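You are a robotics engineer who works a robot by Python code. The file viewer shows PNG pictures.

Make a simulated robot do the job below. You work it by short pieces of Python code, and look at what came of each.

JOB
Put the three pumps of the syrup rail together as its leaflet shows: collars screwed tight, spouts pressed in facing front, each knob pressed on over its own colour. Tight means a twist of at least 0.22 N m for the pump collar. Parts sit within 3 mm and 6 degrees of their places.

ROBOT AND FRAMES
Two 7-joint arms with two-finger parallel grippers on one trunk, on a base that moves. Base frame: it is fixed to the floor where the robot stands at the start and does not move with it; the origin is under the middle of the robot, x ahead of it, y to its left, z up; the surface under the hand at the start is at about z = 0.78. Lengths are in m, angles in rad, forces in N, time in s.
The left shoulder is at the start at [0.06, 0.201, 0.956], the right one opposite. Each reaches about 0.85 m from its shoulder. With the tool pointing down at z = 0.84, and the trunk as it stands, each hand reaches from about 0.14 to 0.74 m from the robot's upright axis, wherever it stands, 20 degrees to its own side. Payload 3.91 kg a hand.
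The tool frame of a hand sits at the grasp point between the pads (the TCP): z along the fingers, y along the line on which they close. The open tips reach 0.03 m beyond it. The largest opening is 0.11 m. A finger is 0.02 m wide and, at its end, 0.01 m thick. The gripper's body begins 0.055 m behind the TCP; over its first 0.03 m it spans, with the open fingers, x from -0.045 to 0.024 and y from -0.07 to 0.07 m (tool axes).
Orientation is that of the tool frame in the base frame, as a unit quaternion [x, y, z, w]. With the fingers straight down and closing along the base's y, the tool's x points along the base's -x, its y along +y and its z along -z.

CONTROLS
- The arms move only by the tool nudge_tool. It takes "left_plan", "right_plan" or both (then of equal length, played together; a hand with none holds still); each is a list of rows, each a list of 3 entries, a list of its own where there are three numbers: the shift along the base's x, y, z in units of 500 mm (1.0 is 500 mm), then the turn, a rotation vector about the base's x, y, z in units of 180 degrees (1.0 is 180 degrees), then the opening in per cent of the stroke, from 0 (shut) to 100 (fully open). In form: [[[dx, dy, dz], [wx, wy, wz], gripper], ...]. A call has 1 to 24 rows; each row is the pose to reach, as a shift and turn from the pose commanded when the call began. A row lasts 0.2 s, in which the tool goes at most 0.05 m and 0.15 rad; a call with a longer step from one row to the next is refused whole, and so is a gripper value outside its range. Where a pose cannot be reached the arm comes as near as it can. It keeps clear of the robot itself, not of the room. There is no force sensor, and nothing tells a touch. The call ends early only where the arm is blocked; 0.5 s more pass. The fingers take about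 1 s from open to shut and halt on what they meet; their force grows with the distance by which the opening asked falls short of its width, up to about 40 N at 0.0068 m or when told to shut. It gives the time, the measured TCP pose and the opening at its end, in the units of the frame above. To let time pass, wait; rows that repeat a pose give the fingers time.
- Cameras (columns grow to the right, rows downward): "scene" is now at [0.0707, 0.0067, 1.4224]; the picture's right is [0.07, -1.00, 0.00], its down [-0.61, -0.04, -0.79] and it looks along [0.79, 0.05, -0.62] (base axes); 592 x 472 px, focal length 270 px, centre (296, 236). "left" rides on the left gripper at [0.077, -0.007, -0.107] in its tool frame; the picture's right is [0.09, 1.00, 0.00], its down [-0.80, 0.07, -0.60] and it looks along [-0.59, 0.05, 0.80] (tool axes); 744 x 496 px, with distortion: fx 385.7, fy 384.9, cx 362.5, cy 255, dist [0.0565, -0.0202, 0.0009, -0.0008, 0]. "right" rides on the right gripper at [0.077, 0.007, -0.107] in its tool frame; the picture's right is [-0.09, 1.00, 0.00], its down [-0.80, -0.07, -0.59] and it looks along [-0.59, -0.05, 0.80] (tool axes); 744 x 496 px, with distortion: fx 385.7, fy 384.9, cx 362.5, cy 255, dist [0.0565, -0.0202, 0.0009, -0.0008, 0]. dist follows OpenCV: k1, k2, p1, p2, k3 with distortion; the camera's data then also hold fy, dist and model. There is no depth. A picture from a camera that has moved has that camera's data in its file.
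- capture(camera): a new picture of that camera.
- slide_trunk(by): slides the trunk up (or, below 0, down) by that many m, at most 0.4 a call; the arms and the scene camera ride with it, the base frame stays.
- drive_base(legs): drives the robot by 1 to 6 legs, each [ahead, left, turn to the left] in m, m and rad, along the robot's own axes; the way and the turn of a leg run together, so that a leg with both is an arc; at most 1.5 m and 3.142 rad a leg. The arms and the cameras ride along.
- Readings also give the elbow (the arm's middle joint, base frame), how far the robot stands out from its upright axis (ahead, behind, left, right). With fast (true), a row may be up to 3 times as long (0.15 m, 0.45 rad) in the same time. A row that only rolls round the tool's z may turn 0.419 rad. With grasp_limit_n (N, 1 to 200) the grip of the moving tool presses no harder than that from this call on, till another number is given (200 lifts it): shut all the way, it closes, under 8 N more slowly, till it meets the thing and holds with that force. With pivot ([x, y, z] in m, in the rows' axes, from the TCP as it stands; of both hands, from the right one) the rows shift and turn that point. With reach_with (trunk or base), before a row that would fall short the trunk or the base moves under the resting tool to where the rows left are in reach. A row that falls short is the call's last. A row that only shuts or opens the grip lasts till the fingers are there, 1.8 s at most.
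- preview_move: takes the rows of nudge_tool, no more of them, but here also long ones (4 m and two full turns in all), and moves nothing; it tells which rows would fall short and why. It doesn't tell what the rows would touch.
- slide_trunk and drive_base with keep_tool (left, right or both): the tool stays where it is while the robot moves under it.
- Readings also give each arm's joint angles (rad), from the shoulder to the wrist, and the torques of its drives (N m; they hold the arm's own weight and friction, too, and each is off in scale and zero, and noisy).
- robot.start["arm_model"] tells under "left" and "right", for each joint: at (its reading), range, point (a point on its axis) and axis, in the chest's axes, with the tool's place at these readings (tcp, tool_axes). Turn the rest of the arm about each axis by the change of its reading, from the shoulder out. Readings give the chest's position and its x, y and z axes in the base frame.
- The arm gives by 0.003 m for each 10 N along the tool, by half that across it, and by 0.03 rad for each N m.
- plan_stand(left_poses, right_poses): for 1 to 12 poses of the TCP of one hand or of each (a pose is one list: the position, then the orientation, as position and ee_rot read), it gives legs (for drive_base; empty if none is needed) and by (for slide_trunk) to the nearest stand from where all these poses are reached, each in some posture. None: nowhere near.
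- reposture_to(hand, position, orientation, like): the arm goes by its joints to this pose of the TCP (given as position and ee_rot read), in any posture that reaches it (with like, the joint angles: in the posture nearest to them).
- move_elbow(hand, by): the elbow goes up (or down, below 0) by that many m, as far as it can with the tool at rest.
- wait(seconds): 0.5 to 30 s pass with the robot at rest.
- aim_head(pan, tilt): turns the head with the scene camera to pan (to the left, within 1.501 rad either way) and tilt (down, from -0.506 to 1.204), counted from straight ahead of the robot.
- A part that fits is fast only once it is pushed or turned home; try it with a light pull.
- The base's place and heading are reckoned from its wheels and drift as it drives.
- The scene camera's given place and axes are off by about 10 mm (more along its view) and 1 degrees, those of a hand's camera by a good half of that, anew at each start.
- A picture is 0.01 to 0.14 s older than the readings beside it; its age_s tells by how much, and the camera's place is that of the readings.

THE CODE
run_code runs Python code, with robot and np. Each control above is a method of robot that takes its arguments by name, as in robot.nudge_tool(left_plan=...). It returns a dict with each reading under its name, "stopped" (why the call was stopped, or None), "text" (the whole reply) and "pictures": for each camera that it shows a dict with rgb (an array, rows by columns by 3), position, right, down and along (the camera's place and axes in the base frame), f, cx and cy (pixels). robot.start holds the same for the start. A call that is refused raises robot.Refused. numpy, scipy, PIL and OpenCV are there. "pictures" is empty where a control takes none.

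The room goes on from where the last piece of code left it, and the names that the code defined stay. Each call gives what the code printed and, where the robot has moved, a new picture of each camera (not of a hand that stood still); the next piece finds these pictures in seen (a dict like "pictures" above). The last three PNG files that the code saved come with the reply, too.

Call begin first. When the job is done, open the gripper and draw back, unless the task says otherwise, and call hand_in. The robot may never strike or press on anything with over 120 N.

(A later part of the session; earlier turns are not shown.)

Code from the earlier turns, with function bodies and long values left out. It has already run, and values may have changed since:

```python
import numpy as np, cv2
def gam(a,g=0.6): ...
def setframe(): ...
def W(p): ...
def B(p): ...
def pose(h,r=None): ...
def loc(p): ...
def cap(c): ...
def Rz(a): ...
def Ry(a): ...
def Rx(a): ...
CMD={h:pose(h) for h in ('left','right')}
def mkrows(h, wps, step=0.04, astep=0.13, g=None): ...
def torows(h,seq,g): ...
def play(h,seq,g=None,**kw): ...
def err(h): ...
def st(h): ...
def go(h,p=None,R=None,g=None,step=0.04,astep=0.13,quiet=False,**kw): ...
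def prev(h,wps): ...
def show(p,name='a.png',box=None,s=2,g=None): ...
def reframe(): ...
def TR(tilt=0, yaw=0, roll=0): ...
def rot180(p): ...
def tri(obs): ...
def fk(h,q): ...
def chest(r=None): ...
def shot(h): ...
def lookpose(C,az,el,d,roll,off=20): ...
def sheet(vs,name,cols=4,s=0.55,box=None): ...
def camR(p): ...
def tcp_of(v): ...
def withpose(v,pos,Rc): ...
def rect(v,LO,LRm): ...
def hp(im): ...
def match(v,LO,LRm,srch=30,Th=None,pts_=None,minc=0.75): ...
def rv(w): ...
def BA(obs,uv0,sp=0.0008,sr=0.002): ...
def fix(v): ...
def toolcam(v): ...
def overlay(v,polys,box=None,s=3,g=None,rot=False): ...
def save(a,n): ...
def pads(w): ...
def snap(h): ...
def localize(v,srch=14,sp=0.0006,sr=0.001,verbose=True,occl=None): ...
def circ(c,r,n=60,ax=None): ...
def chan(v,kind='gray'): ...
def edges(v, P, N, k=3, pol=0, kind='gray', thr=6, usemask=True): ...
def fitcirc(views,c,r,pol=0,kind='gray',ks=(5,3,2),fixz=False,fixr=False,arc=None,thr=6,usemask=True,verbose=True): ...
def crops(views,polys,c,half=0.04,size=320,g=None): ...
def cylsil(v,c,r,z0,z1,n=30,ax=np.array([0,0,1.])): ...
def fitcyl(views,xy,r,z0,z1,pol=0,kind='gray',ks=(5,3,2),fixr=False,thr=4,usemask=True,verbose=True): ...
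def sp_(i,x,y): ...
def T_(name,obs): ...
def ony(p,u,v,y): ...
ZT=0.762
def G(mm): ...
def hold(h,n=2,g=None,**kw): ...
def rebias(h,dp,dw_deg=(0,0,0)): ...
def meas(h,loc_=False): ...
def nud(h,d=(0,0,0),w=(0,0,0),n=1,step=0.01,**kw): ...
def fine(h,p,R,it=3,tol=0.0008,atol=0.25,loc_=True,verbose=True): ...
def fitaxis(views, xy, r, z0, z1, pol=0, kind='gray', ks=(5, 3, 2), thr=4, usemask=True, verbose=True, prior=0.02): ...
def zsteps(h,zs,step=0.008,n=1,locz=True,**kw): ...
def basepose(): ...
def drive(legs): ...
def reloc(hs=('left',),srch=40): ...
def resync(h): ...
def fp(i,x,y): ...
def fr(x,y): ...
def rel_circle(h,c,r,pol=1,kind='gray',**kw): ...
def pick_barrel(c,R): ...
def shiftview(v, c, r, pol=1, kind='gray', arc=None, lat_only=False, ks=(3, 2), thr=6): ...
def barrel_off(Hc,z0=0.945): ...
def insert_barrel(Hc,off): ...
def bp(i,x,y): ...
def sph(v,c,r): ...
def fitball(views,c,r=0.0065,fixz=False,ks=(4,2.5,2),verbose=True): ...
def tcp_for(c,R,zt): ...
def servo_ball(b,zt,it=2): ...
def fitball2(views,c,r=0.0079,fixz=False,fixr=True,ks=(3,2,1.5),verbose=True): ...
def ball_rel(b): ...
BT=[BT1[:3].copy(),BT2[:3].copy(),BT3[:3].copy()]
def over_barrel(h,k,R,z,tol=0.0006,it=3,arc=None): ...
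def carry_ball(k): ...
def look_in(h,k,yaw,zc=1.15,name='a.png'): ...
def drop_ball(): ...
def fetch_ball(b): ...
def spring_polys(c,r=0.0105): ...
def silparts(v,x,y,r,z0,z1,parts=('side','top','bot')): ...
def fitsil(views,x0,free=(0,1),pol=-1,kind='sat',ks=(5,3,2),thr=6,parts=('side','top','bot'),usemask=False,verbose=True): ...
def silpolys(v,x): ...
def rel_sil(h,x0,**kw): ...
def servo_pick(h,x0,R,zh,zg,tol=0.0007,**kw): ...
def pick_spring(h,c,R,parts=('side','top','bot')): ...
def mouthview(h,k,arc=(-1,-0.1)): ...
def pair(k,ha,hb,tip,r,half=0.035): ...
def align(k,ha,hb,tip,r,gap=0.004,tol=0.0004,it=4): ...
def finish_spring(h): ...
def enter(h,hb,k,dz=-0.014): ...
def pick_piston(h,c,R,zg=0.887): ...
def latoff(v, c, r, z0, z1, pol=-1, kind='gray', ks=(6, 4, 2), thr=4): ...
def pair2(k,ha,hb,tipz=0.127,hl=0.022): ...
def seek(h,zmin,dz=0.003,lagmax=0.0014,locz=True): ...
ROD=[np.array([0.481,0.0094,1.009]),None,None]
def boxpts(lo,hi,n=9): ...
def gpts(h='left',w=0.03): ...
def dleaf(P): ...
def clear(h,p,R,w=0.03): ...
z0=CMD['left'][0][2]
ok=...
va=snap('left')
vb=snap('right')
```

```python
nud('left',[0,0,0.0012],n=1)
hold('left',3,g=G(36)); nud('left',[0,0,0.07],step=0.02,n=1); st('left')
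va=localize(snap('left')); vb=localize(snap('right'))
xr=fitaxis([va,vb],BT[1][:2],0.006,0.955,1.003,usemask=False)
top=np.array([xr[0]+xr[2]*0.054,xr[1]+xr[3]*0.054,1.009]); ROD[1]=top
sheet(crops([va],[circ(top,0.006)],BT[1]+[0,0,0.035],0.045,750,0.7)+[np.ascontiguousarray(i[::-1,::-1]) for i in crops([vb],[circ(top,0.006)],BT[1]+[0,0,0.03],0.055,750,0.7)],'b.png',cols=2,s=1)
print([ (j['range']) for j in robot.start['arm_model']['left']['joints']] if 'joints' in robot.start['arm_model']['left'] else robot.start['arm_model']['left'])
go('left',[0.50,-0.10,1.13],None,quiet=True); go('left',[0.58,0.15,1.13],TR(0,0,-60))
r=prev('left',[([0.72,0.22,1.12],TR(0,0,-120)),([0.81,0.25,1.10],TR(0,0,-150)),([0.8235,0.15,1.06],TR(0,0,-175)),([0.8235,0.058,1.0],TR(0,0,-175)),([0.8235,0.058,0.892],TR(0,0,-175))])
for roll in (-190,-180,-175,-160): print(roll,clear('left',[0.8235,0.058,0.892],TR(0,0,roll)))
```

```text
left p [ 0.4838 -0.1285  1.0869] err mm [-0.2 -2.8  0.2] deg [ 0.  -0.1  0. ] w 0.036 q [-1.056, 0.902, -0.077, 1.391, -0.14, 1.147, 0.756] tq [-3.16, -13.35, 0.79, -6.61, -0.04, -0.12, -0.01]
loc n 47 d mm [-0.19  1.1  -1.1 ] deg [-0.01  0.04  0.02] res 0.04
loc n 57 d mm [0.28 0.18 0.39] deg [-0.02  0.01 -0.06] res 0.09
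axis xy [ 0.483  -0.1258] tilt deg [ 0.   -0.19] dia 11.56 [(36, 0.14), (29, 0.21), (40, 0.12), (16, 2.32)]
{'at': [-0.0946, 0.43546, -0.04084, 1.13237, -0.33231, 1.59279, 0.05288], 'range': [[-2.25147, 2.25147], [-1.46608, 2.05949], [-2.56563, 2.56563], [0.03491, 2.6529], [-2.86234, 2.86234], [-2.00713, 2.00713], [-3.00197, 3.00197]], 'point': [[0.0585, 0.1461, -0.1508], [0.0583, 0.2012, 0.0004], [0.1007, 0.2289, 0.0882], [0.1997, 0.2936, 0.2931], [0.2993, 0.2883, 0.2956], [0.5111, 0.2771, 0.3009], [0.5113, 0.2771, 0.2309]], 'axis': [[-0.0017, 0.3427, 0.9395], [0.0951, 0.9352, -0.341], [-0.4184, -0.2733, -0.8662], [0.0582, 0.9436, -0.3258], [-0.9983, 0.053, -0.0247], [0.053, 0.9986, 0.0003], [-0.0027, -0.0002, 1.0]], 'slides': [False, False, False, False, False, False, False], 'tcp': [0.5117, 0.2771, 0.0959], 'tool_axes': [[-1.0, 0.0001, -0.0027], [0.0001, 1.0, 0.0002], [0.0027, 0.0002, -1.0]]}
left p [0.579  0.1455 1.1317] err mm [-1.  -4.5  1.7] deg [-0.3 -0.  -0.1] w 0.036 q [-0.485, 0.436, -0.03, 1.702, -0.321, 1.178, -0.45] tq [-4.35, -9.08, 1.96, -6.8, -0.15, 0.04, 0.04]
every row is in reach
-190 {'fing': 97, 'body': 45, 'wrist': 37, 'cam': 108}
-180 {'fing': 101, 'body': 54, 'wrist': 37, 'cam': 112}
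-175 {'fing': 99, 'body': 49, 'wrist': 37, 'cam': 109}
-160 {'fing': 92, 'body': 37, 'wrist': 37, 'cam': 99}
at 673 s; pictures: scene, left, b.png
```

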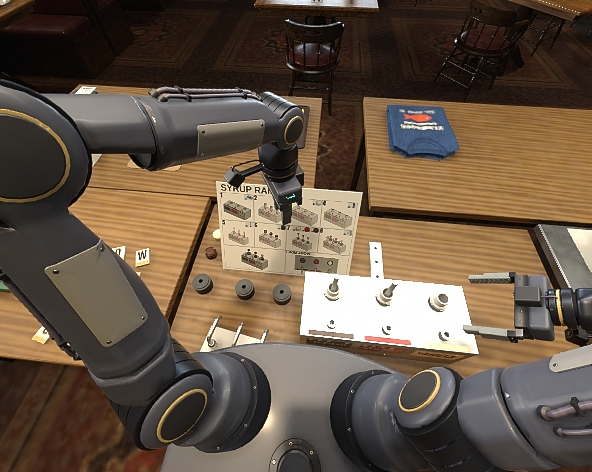

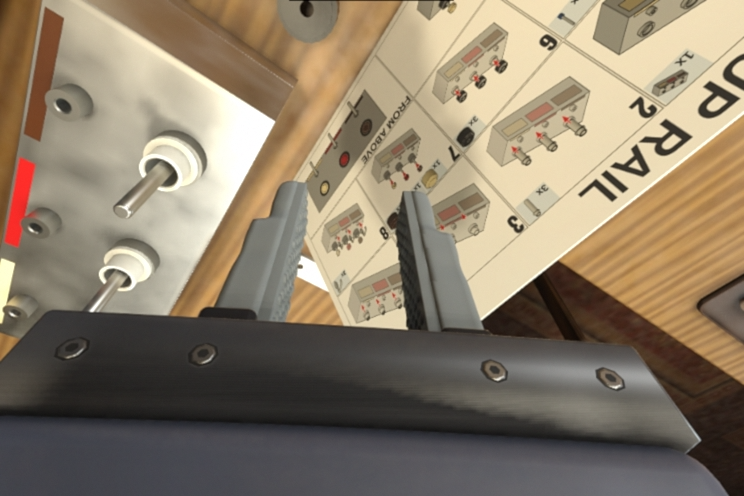

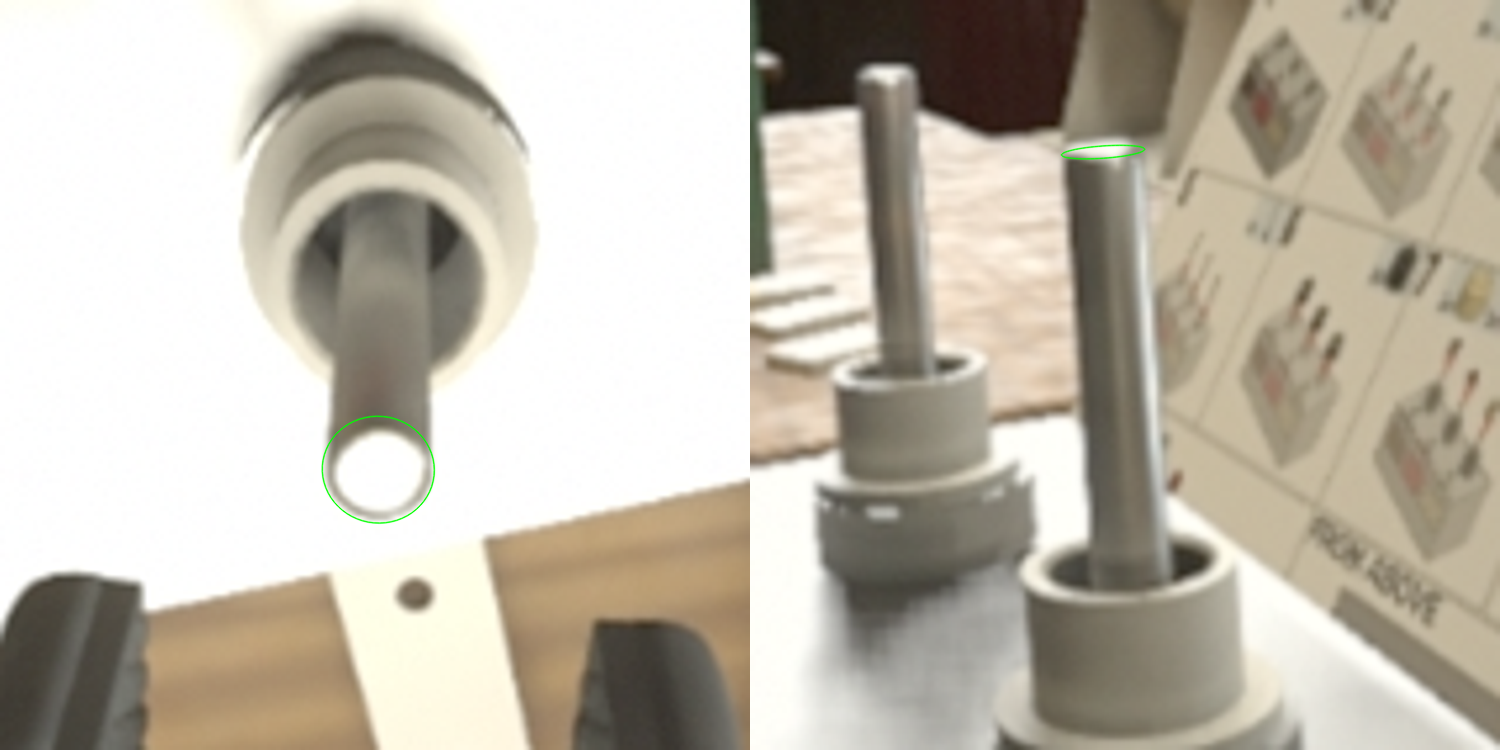

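```python
go('right',[0.46,-0.33,1.11],TR(47,72),quiet=True); go('right',[0.72,-0.28,1.08],TR(57,78),quiet=True); go('right',[0.75,-0.26,1.03],TR(57,78))
RC=TR(0,0,-175)
play('left',mkrows('left',[([0.72,0.22,1.12],TR(0,0,-120)),([0.81,0.25,1.10],TR(0,0,-150)),([0.8235,0.15,1.07],RC),([0.8235,0.058,1.0],RC),([0.8235,0.058,0.96],RC)],0.03),g=G(30)); hold('left',1); st('left')
d,v,x=rel_sil('left',[0.8235,0.058,0.012,ZT,0.782],ks=(7,4,2),parts=('side','top'))
vb=snap('right')
sheet(crops([v],silpolys(v,x),[0.8235,0.058,0.82],0.06,750,0.7)+[np.ascontiguousarray(i[::-1,::-1]) for i in crops([vb],[circ([x[0],x[1],0.8825],0.006)],[0.78,0.058,0.98],0.2,750,0.7)],'b.png',cols=2,s=1)
```

```text
right p [ 0.7488 -0.2589  1.0307] err mm [-1.2  1.1  0.7] deg [0.4 0.1 0.2] w 0.1102 q [0.426, 0.941, -0.201, 0.97, 0.799, 1.491, -2.126] tq [-8.26, -16.28, 1.64, -3.92, 0.55, 0.53, -0.05]
left p [0.8239 0.0565 0.9603] err mm [ 0.4 -1.5  0.3] deg [0.2 0.3 0.2] w 0.0301 q [-0.304, 1.531, 0.241, 0.265, -0.572, 1.491, -2.641] tq [-7.32, -19.34, 1.16, -6.45, -0.04, -0.01, -0.02]
  rel mm [0.3 0.5] tcp z 0.9605 xy [0.8223 0.0565]
at 683 s; pictures: scene, right, left, b.png
```

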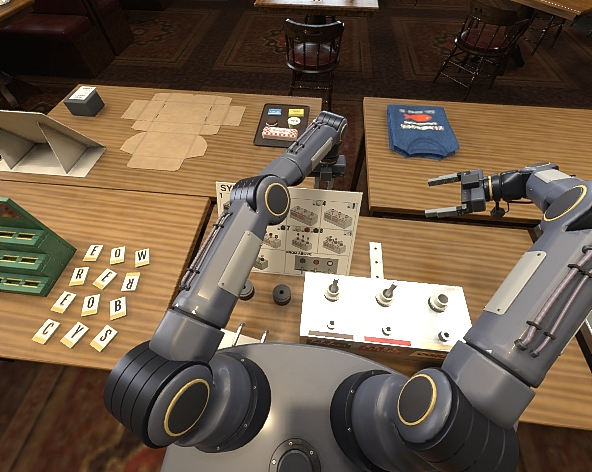

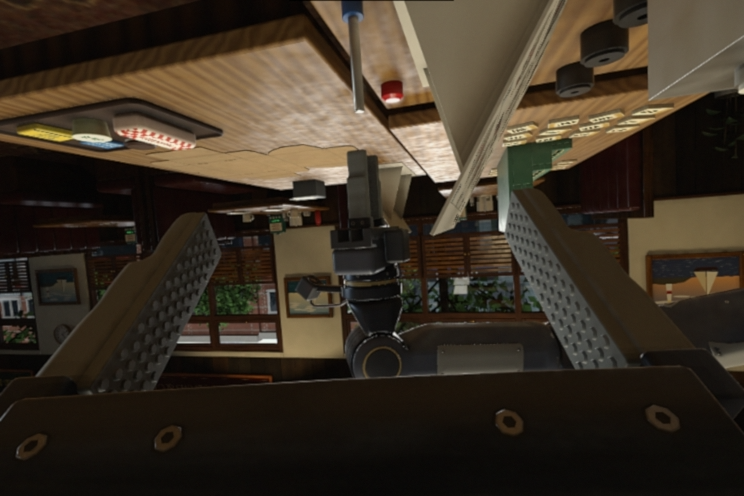

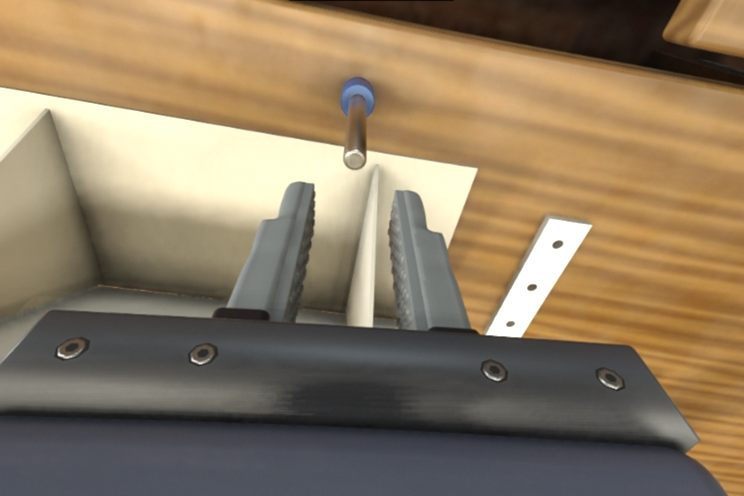

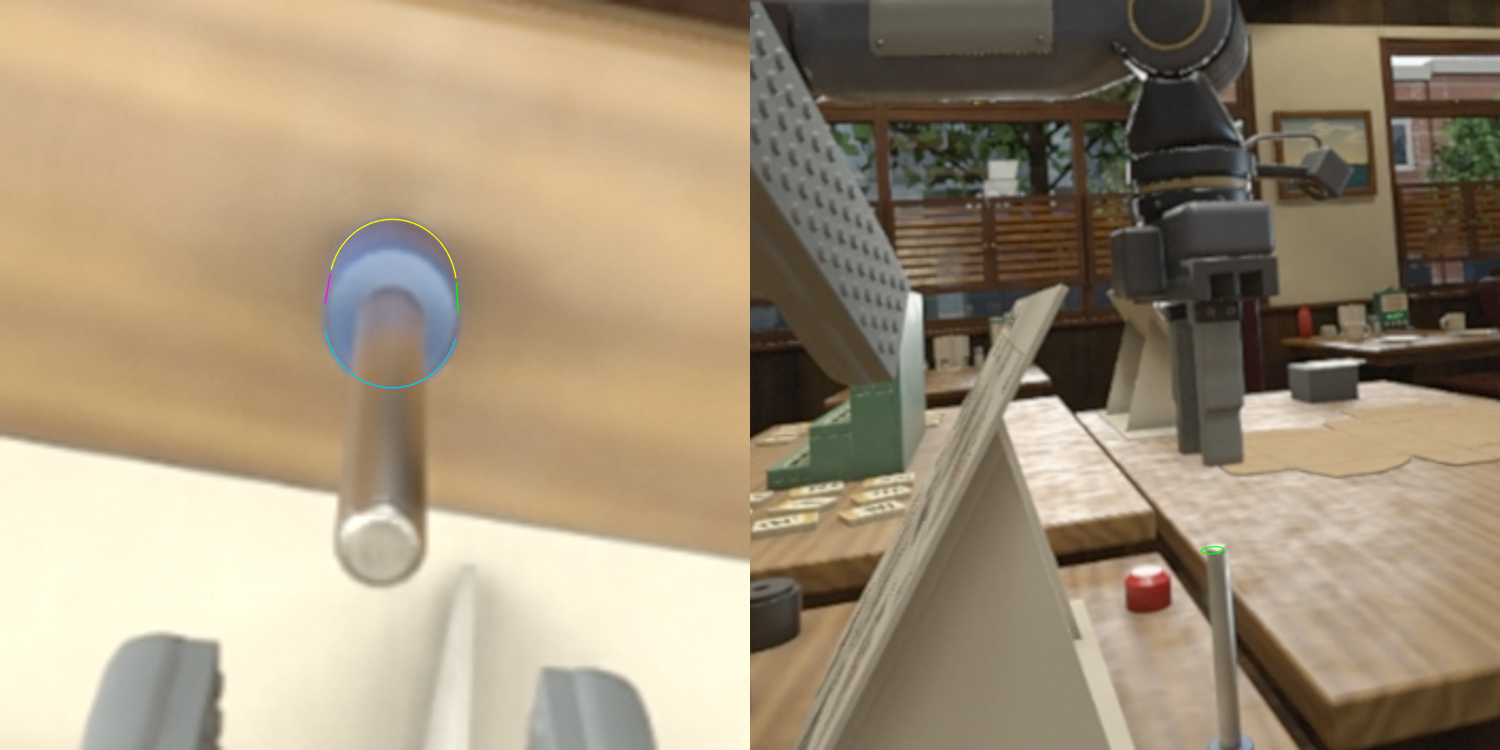

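```python
nud('left',[d[0],d[1],-0.035],step=0.012,n=2)
d,v,x=rel_sil('left',x,ks=(5,3,2),parts=('side','top'))
nud('left',[0.8*d[0],0.8*d[1],0.891-v['tp'][2]],step=0.009,n=2)
d,v,x=rel_sil('left',x,ks=(4,3,2),parts=('side','top'))
vb=snap('right'); st('left')
sheet(crops([v],silpolys(v,x)+[circ([x[0],x[1],0.8825],0.006)],[0.8235,0.058,0.85],0.05,750,0.7)+[np.ascontiguousarray(i[::-1,::-1]) for i in crops([vb],[circ([x[0],x[1],0.8825],0.006)],[0.78,0.058,0.98],0.15,750,0.7)],'b.png',cols=2,s=1)
```

```text
rel mm [0.3 0.5] tcp z 0.9243 xy [0.8229 0.057 ]
  rel mm [-0.3 -1.5] tcp z 0.8903 xy [0.8236 0.0568]
left p [0.824  0.0569 0.8896] err mm [-0.1 -1.9 -2.1] deg [0.2 0.3 0.2] w 0.0301 q [-0.271, 1.646, 0.229, 0.23, -0.574, 1.398, -2.653] tq [-7.38, -19.45, 1.05, -6.34, -0.02, -0.01, -0.02]
at 686 s; pictures: scene, left, b.png
```

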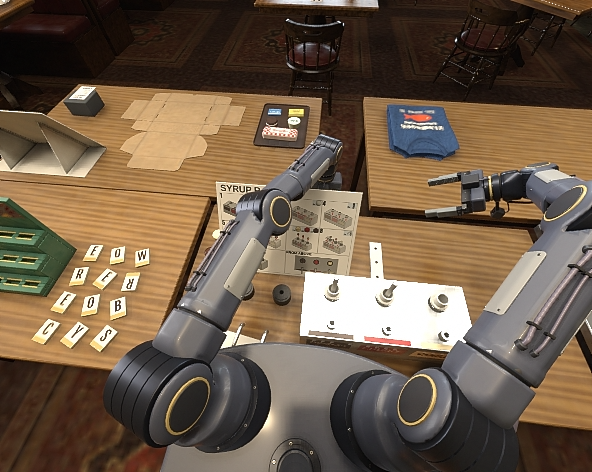

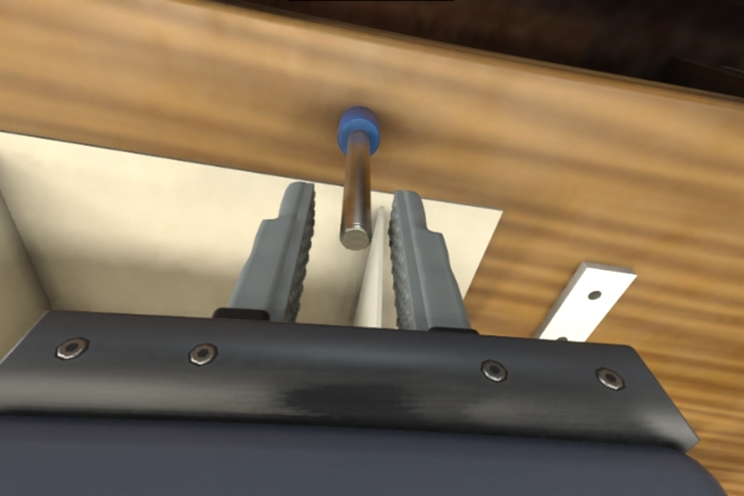

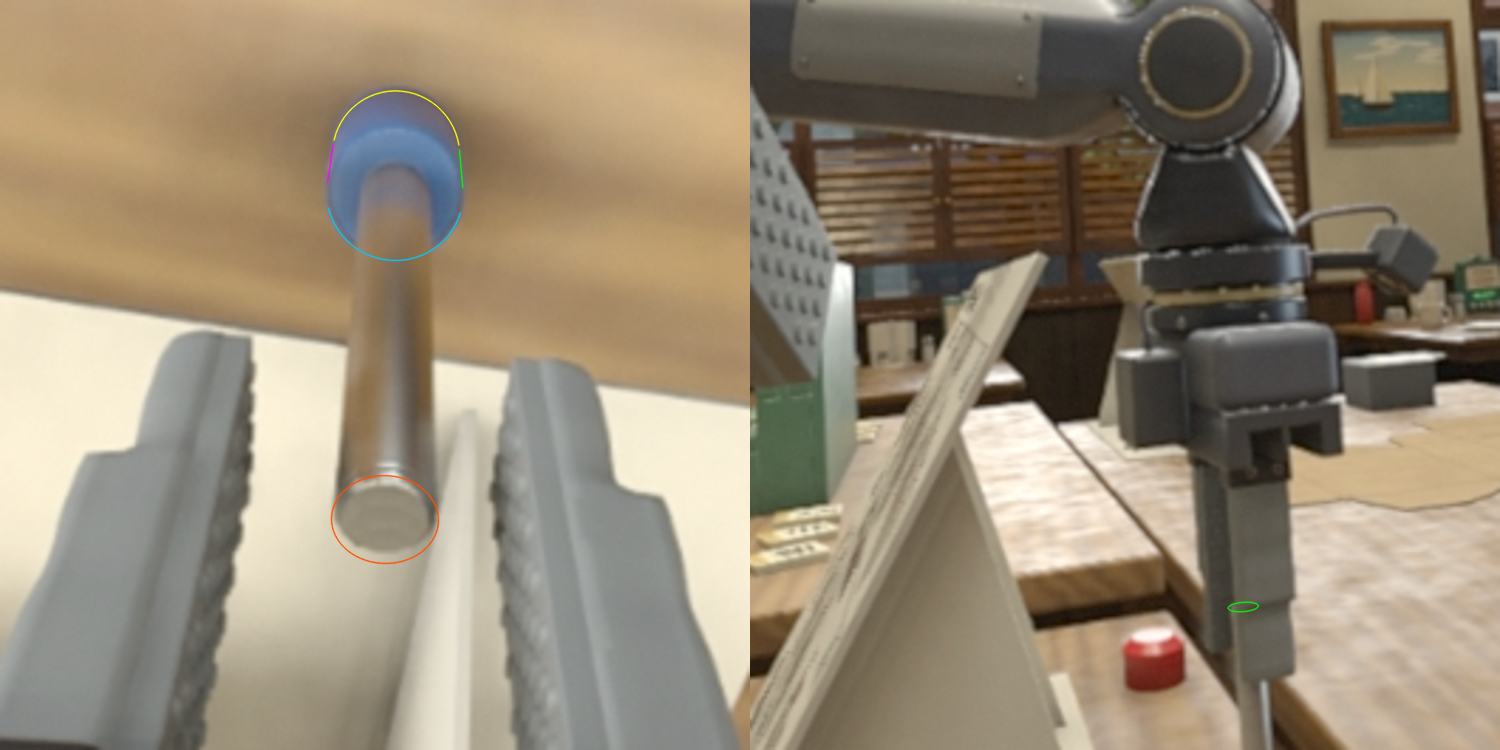

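```python
nud('left',[0,-0.0012,0],n=2)
d,v,x=rel_sil('left',x,ks=(4,3,2),parts=('side','top'))
hold('left',1,g=G(18)); hold('left',3,g=0,grasp_limit_n=20); st('left'); va=snap('left'); zgC=(va['tp'][2]+pose('left')[0][2])/2; print(zgC)
nud('left',[0,0,0.03],step=0.008); st('left'); vb=snap('left')
sheet([gam(va['rgb'],0.8),gam(vb['rgb'],0.8)],'a.png',cols=2,s=3.2,box=(250,70,470,330))
go('left',[0.8235,0.09,1.0],RC,step=0.02)
r=prev('left',[([0.82,0.2,1.07],RC),([0.805,0.26,1.12],TR(0,0,-150)),([0.795,0.26,1.19],TR(0,0,-130)),([0.70,0.24,1.19],TR(0,0,-100)),([0.58,0.15,1.19],TR(0,0,-60))])
```

```text
rel mm [-1.   0.8] tcp z 0.8907 xy [0.8225 0.0557]
left p [0.8239 0.0563 0.8922] err mm [-0.1 -1.4  0.5] deg [0.3 0.1 0.2] w 0.011 q [-0.278, 1.662, 0.227, 0.199, -0.574, 1.412, -2.66] tq [-7.38, -20.04, 0.78, -5.5, 0.02, -0.12, 0.01]
0.8919567613410961
left p [0.8233 0.0562 0.9217] err mm [-0.7 -1.5  0. ] deg [0.3 0.1 0.2] w 0.011 q [-0.284, 1.58, 0.225, 0.278, -0.569, 1.424, -2.639] tq [-7.55, -19.58, 1.31, -6.43, -0.01, 0.03, -0.02]
left p [0.823  0.0879 1.0013] err mm [-0.5 -2.1  1.3] deg [0.2 0.2 0.2] w 0.011 q [-0.267, 1.389, 0.227, 0.405, -0.559, 1.492, -2.653] tq [-6.92, -19.82, 1.4, -6.17, -0.07, -0.17, 0.02]
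every row is in reach
at 692 s; pictures: scene, left, a.png
```

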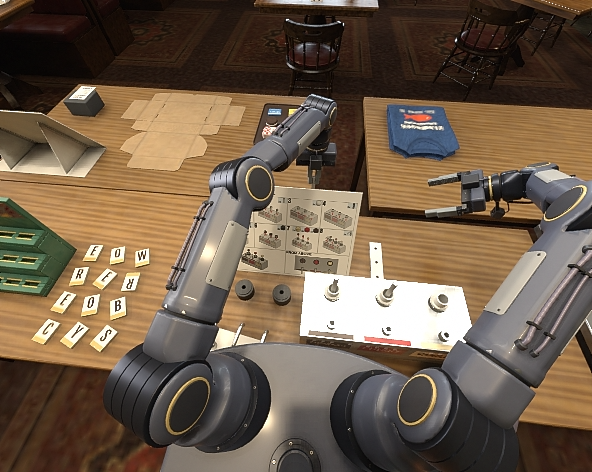

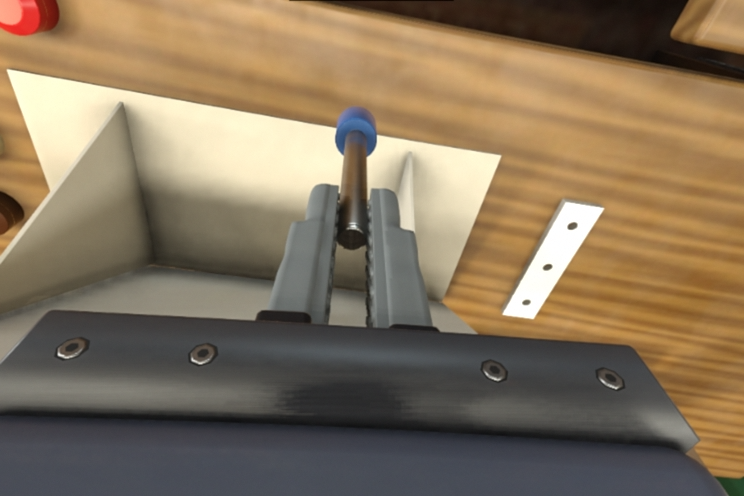

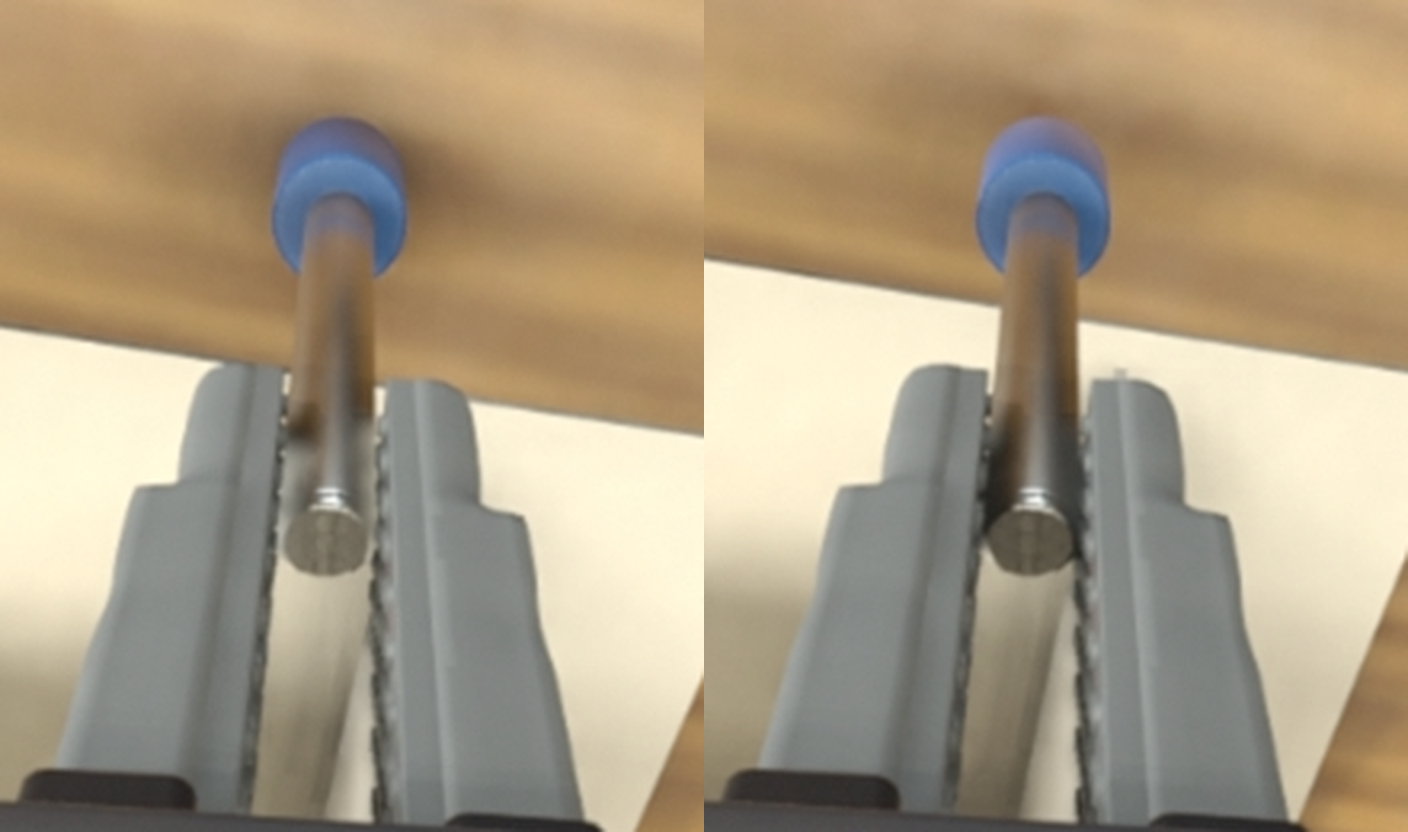

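```python
RV=[]
go('left',[0.82,0.2,1.04],RC,step=0.025,quiet=True); hold('left',1); RV.append(snap('left'))
go('left',[0.81,0.28,1.06],RC,step=0.025,quiet=True); hold('left',1); RV.append(snap('left'))
go('left',[0.80,0.26,1.15],TR(0,0,-150),step=0.025,quiet=True)
go('left',[0.792,0.26,1.19],TR(0,0,-130),step=0.025); hold('left',1)
assert pose('left')[0][2]>1.183
play('left',mkrows('left',[([0.70,0.24,1.19],TR(0,0,-100)),([0.58,0.15,1.19],TR(0,0,-60))],0.025)); st('left')
go('right',[0.72,-0.30,1.09],TR(57,78),quiet=True); go('right',[0.48,-0.42,1.09],TR(47,72),quiet=True); go('right',[0.44,-0.425,1.045],TR(47,72))
sheet(RV,'b.png',cols=2,s=1)
```

```text
left p [0.7912 0.2574 1.1913] err mm [-0.8 -2.6  1.3] deg [ 0.   0.  -0.1] w 0.011 q [-0.136, 0.946, 0.129, 0.517, -0.452, 1.744, -2.128] tq [-6.46, -16.61, 1.42, -6.68, -0.07, 0.01, -0.04]
left p [0.5801 0.1503 1.1897] err mm [ 0.1  0.3 -0.3] deg [0.1 0.2 0.1] w 0.011 q [-0.497, 0.382, 0.002, 1.581, -0.312, 1.361, -0.459] tq [-3.64, -8.75, 2.23, -7.22, 0.05, 0.04, 0.03]
right p [ 0.4399 -0.4266  1.046 ] err mm [-0.1 -1.6  1. ] deg [ 0.   0.1 -0.1] w 0.1102 q [0.846, 0.459, -0.438, 1.532, 0.539, 1.571, -2.676] tq [-3.89, -12.23, 0.02, -3.74, 0.18, 0.99, 0.04]
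at 705 s; pictures: scene, right, left, b.png
```

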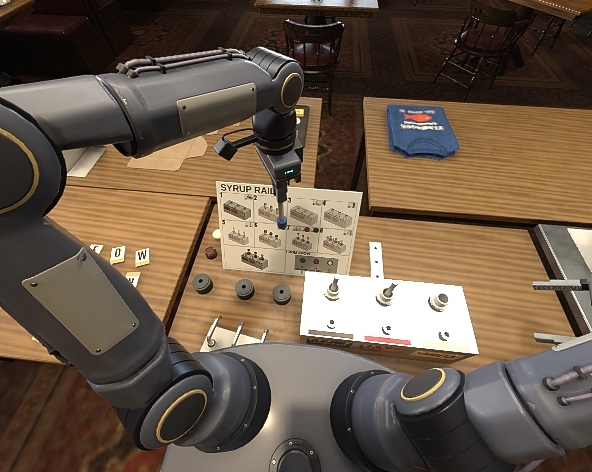

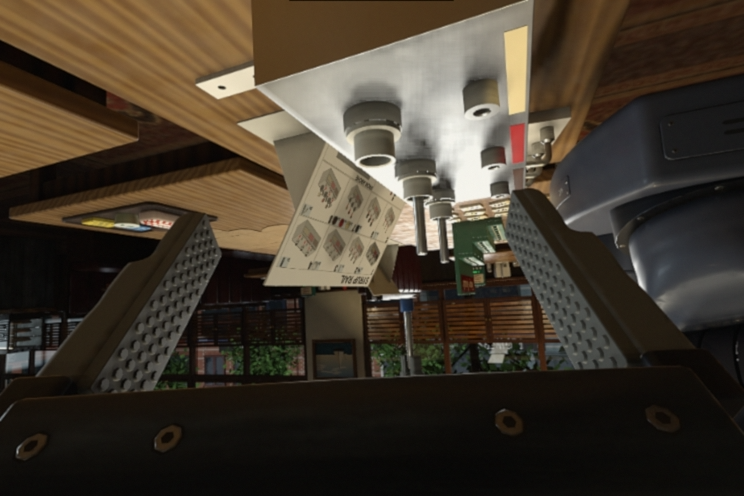

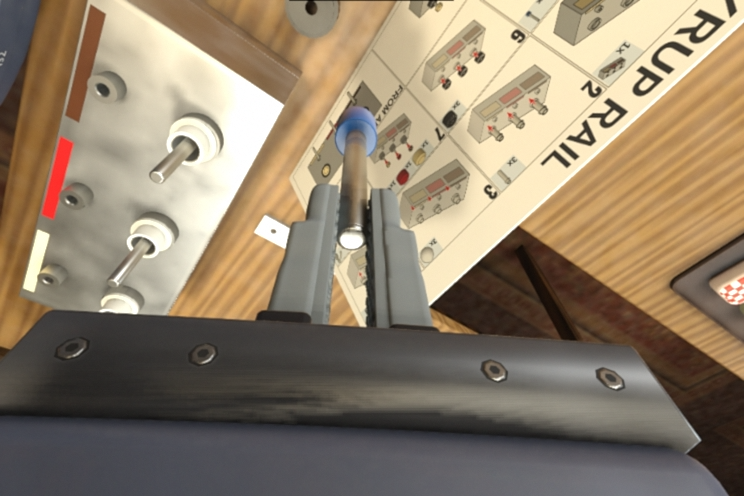

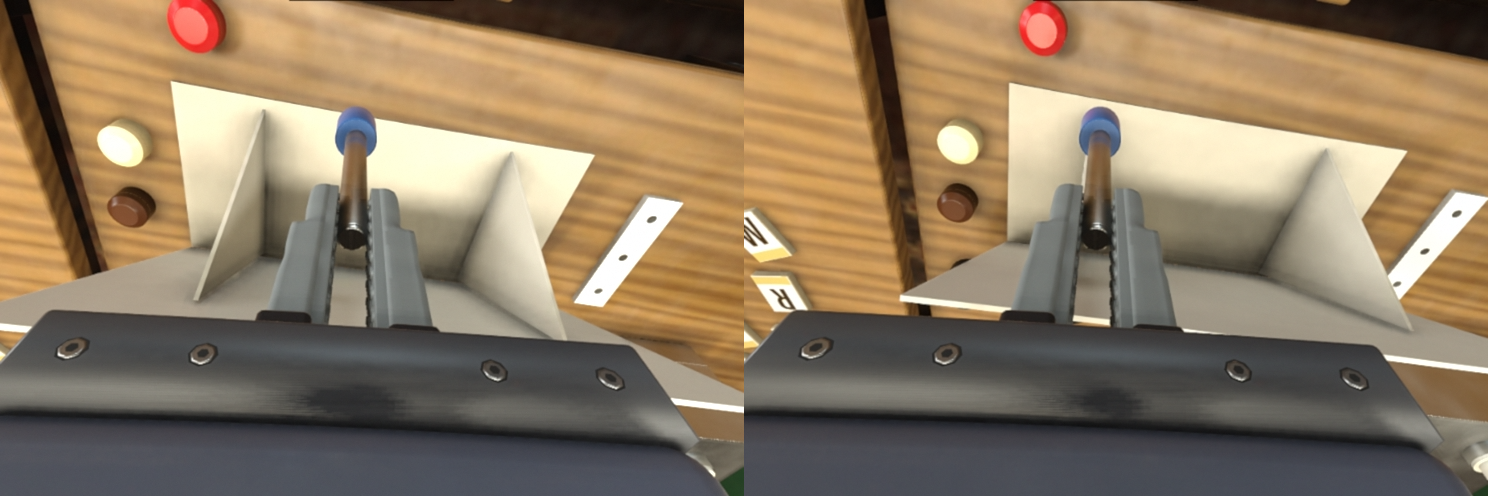

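```python
R2=TR(0,0,-20)
wps=[([0.56,-0.08,1.17],TR(0,0,-35)),([0.53,-0.22,1.14],R2),([BT[2][0],BT[2][1],1.115],R2),([BT[2][0],BT[2][1],1.09],R2)]
r=prev('left',wps+[([BT[2][0],BT[2][1],1.015],R2)])
assert 'every row' in r['text']
play('left',mkrows('left',wps,0.025)); hold('left',1); st('left')
tipC=zgC-0.762+0.002
off,gap=pair2(2,'left','right',tipz=tipC)
```

```text
every row is in reach
left p [ 0.4857 -0.2626  1.0893] err mm [-0.2 -2.2 -0.7] deg [-0.   0.1  0.1] w 0.011 q [-1.121, 1.306, -0.007, 0.688, -0.145, 1.464, 0.799] tq [-3.26, -18.65, 0.99, -7.65, -0.02, -0.02, -0.02]
left n 19 mouth [ 0.4855 -0.2601] d [-0.5  0.3] tcp [ 0.4856 -0.2619  1.0889]
lat own -1.41 side -0.27 (dia 23.5) [30, 30] off mm [-0.19 -1.42] gap 9.9
at 710 s; pictures: scene, left, a.png
```

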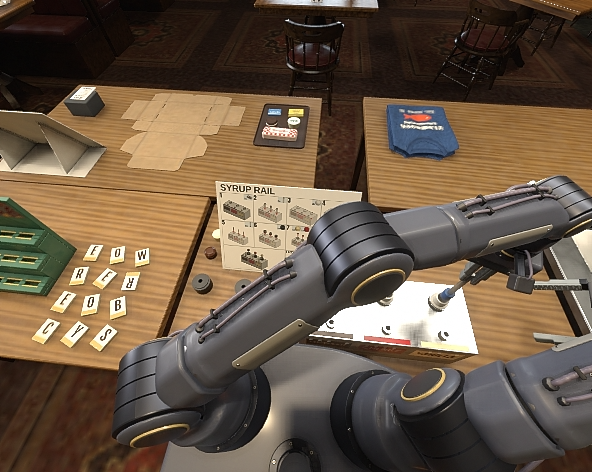

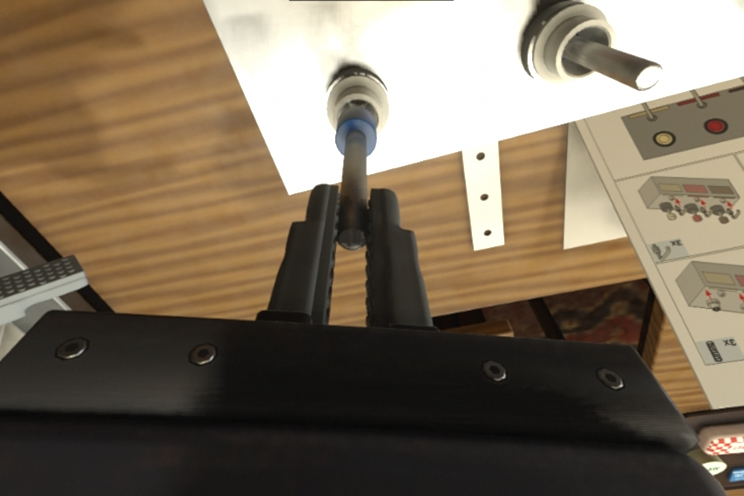

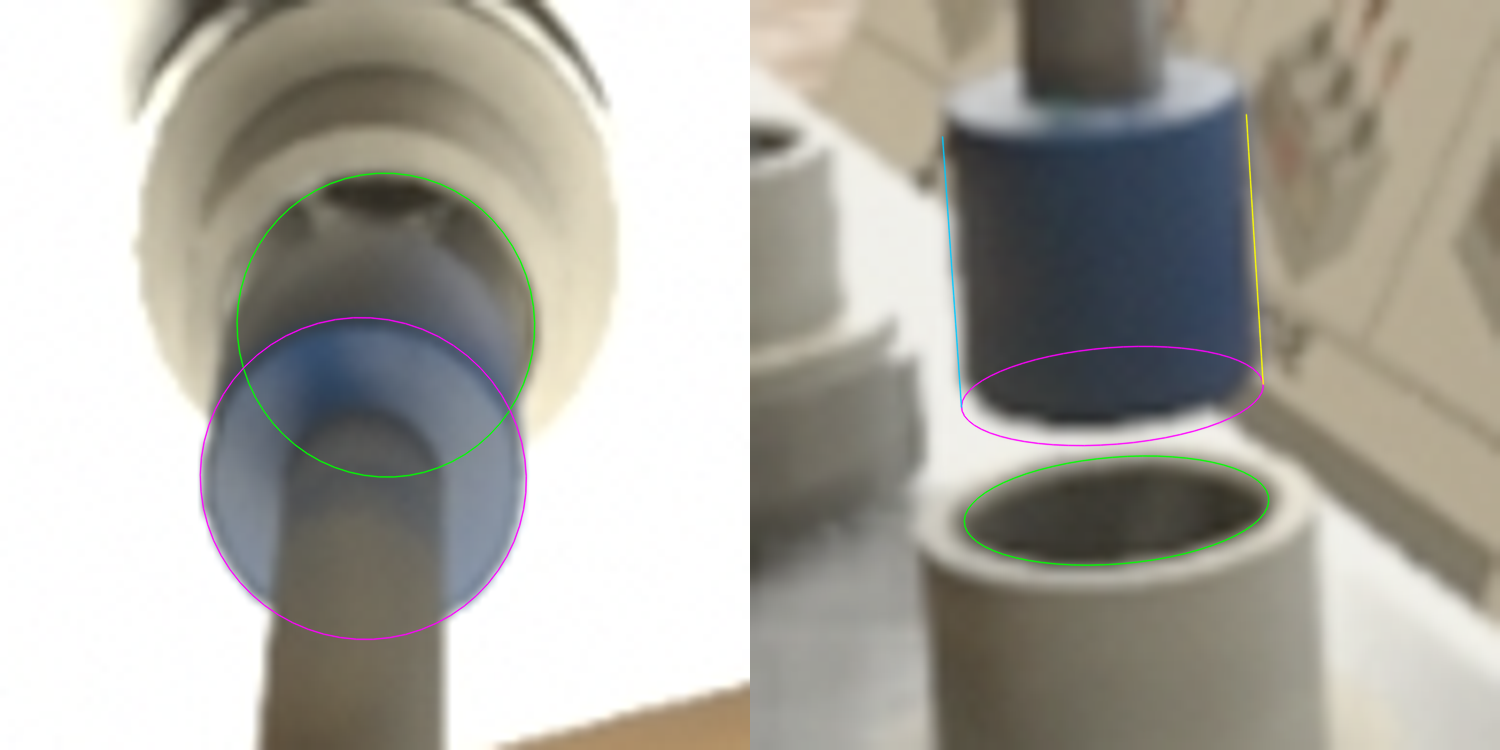

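```python
nud('left',[0.0,0.0008,-0.007],step=0.004,n=2)
off,gap=pair2(2,'left','right',tipz=tipC-0.0015)
```

```text
left n 17 mouth [ 0.4849 -0.2596] d [-1.1  0.7] tcp [ 0.4853 -0.2599  1.0823]
lat own -0.07 side 0.38 (dia 23.4) [30, 30] off mm [-0.38  0.05] gap 4.7
at 711 s; pictures: scene, left, a.png
```

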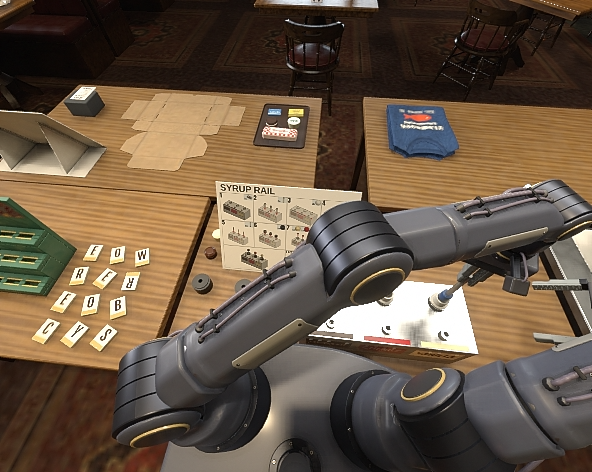

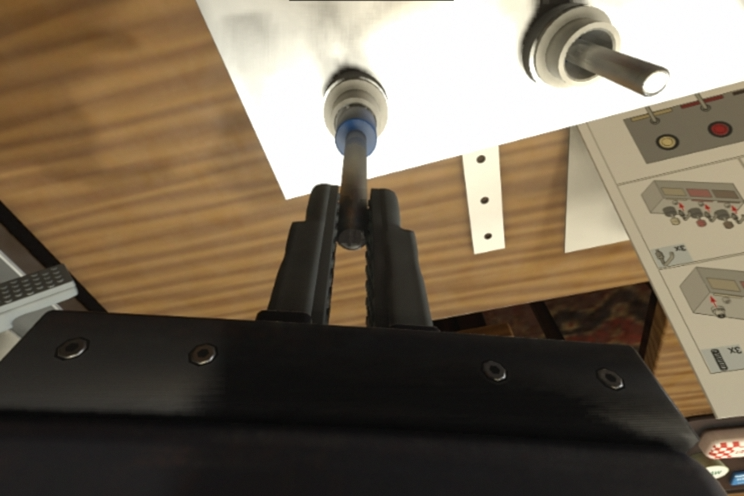

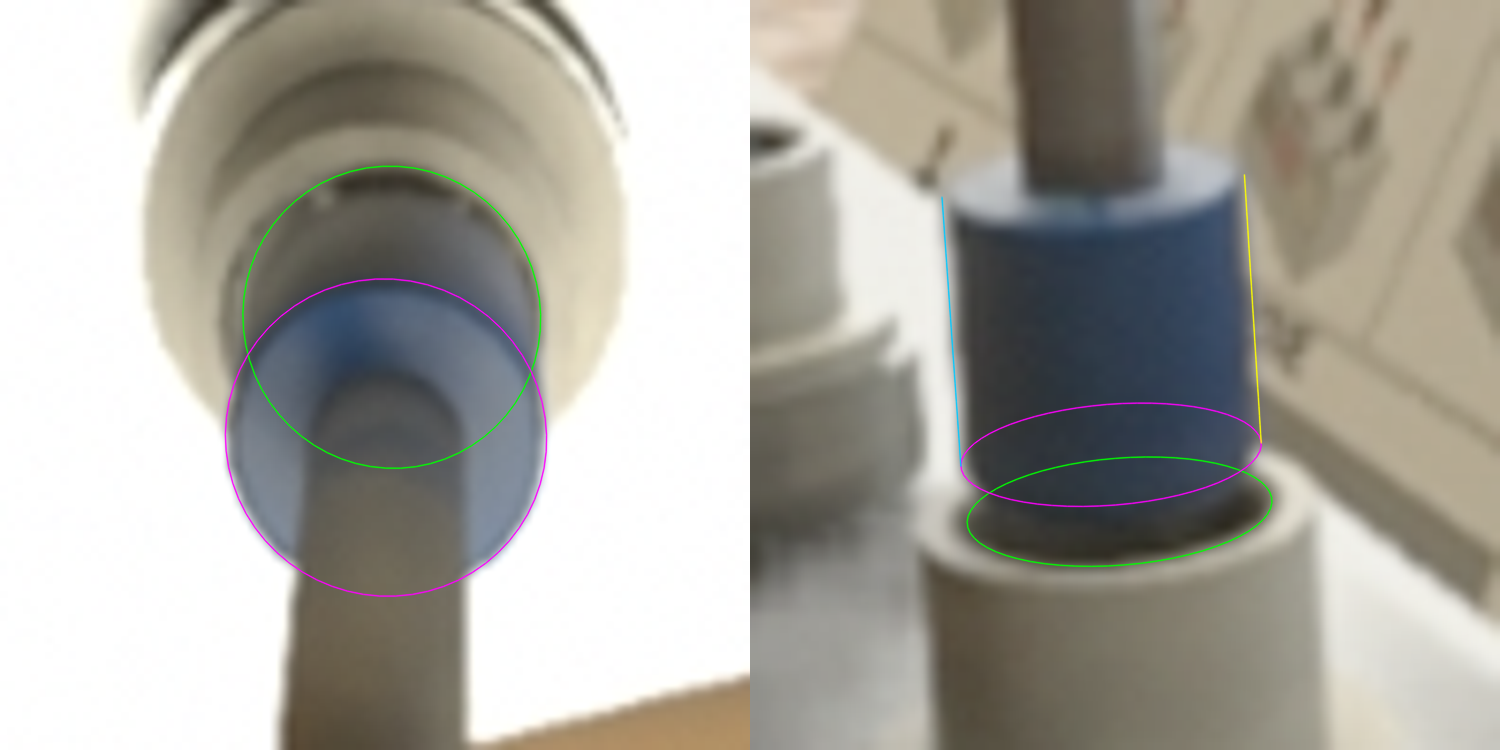

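```python
nud('left',[0.0002,-0.0004,0],n=1)
z0=CMD['left'][0][2]
ok,v=seek('left',z0-0.0151,dz=0.005,lagmax=0.002)
if not ok:
    ok,v=seek('left',1.024,dz=0.0105,lagmax=0.002)
    if not ok: ok,v=seek('left',1.012,dz=0.003)
print(ok)
va=snap('left'); vb=snap('right')
sheet(crops([va],[],BT[2]+[0,0,0.025],0.045,750,0.7)+[np.ascontiguousarray(i[::-1,::-1]) for i in crops([vb],[],BT[2]+[0,0,0.03],0.055,750,0.7)],'b.png',cols=2,s=1)
```

```text
cmd z 1.0780 meas [ 0.4853 -0.2605  1.078 ] lag 0.0 n 16 tq [-3.39, -18.58, 0.82, -7.55, 0.0, -0.12, 0.0] w 0.011
cmd z 1.0730 meas [ 0.4858 -0.2618  1.0735] lag 0.5 n 0 tq [-3.01, -19.05, 0.77, -6.91, -0.04, -0.09, -0.03] w 0.011
cmd z 1.0680 meas [ 0.4847 -0.2616  1.0672] lag -0.8 n 0 tq [-3.05, -19.07, 1.0, -6.63, -0.12, 0.0, -0.01] w 0.011
cmd z 1.0575 meas [ 0.4854 -0.2619  1.0563] lag -1.2 n 0 tq [-3.39, -18.58, 0.79, -7.42, 0.01, -0.08, 0.04] w 0.011
cmd z 1.0470 meas [ 0.4862 -0.2621  1.0475] lag 0.5 n 0 tq [-3.42, -18.98, 0.77, -6.82, -0.03, -0.13, 0.02] w 0.011
cmd z 1.0365 meas [ 0.486  -0.262   1.0367] lag 0.2 n 0 tq [-3.17, -18.59, 1.1, -7.17, -0.01, 0.04, 0.0] w 0.011
cmd z 1.0260 meas [ 0.4857 -0.2618  1.0273] lag 1.3 n 0 tq [-3.19, -19.46, 0.78, -6.84, -0.02, -0.1, -0.01] w 0.011
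cmd z 1.0230 meas [ 0.4861 -0.262   1.0239] lag 0.9 n 0 tq [-3.41, -18.94, 0.74, -6.59, -0.05, -0.15, 0.01] w 0.011
cmd z 1.0200 meas [ 0.4857 -0.262   1.0201] lag 0.1 n 0 tq [-3.23, -18.55, 0.85, -6.79, -0.02, -0.03, 0.0] w 0.011
cmd z 1.0170 meas [ 0.4845 -0.262   1.0168] lag -0.2 n 0 tq [-3.04, -19.06, 1.0, -6.37, 0.02, -0.02, 0.01] w 0.011
cmd z 1.0140 meas [ 0.4846 -0.2623  1.0168] lag 2.8 n 0 tq [-2.59, -14.62, 0.69, -5.15, 0.0, -0.37, -0.04] w 0.011
True
at 721 s; pictures: scene, left, b.png
```

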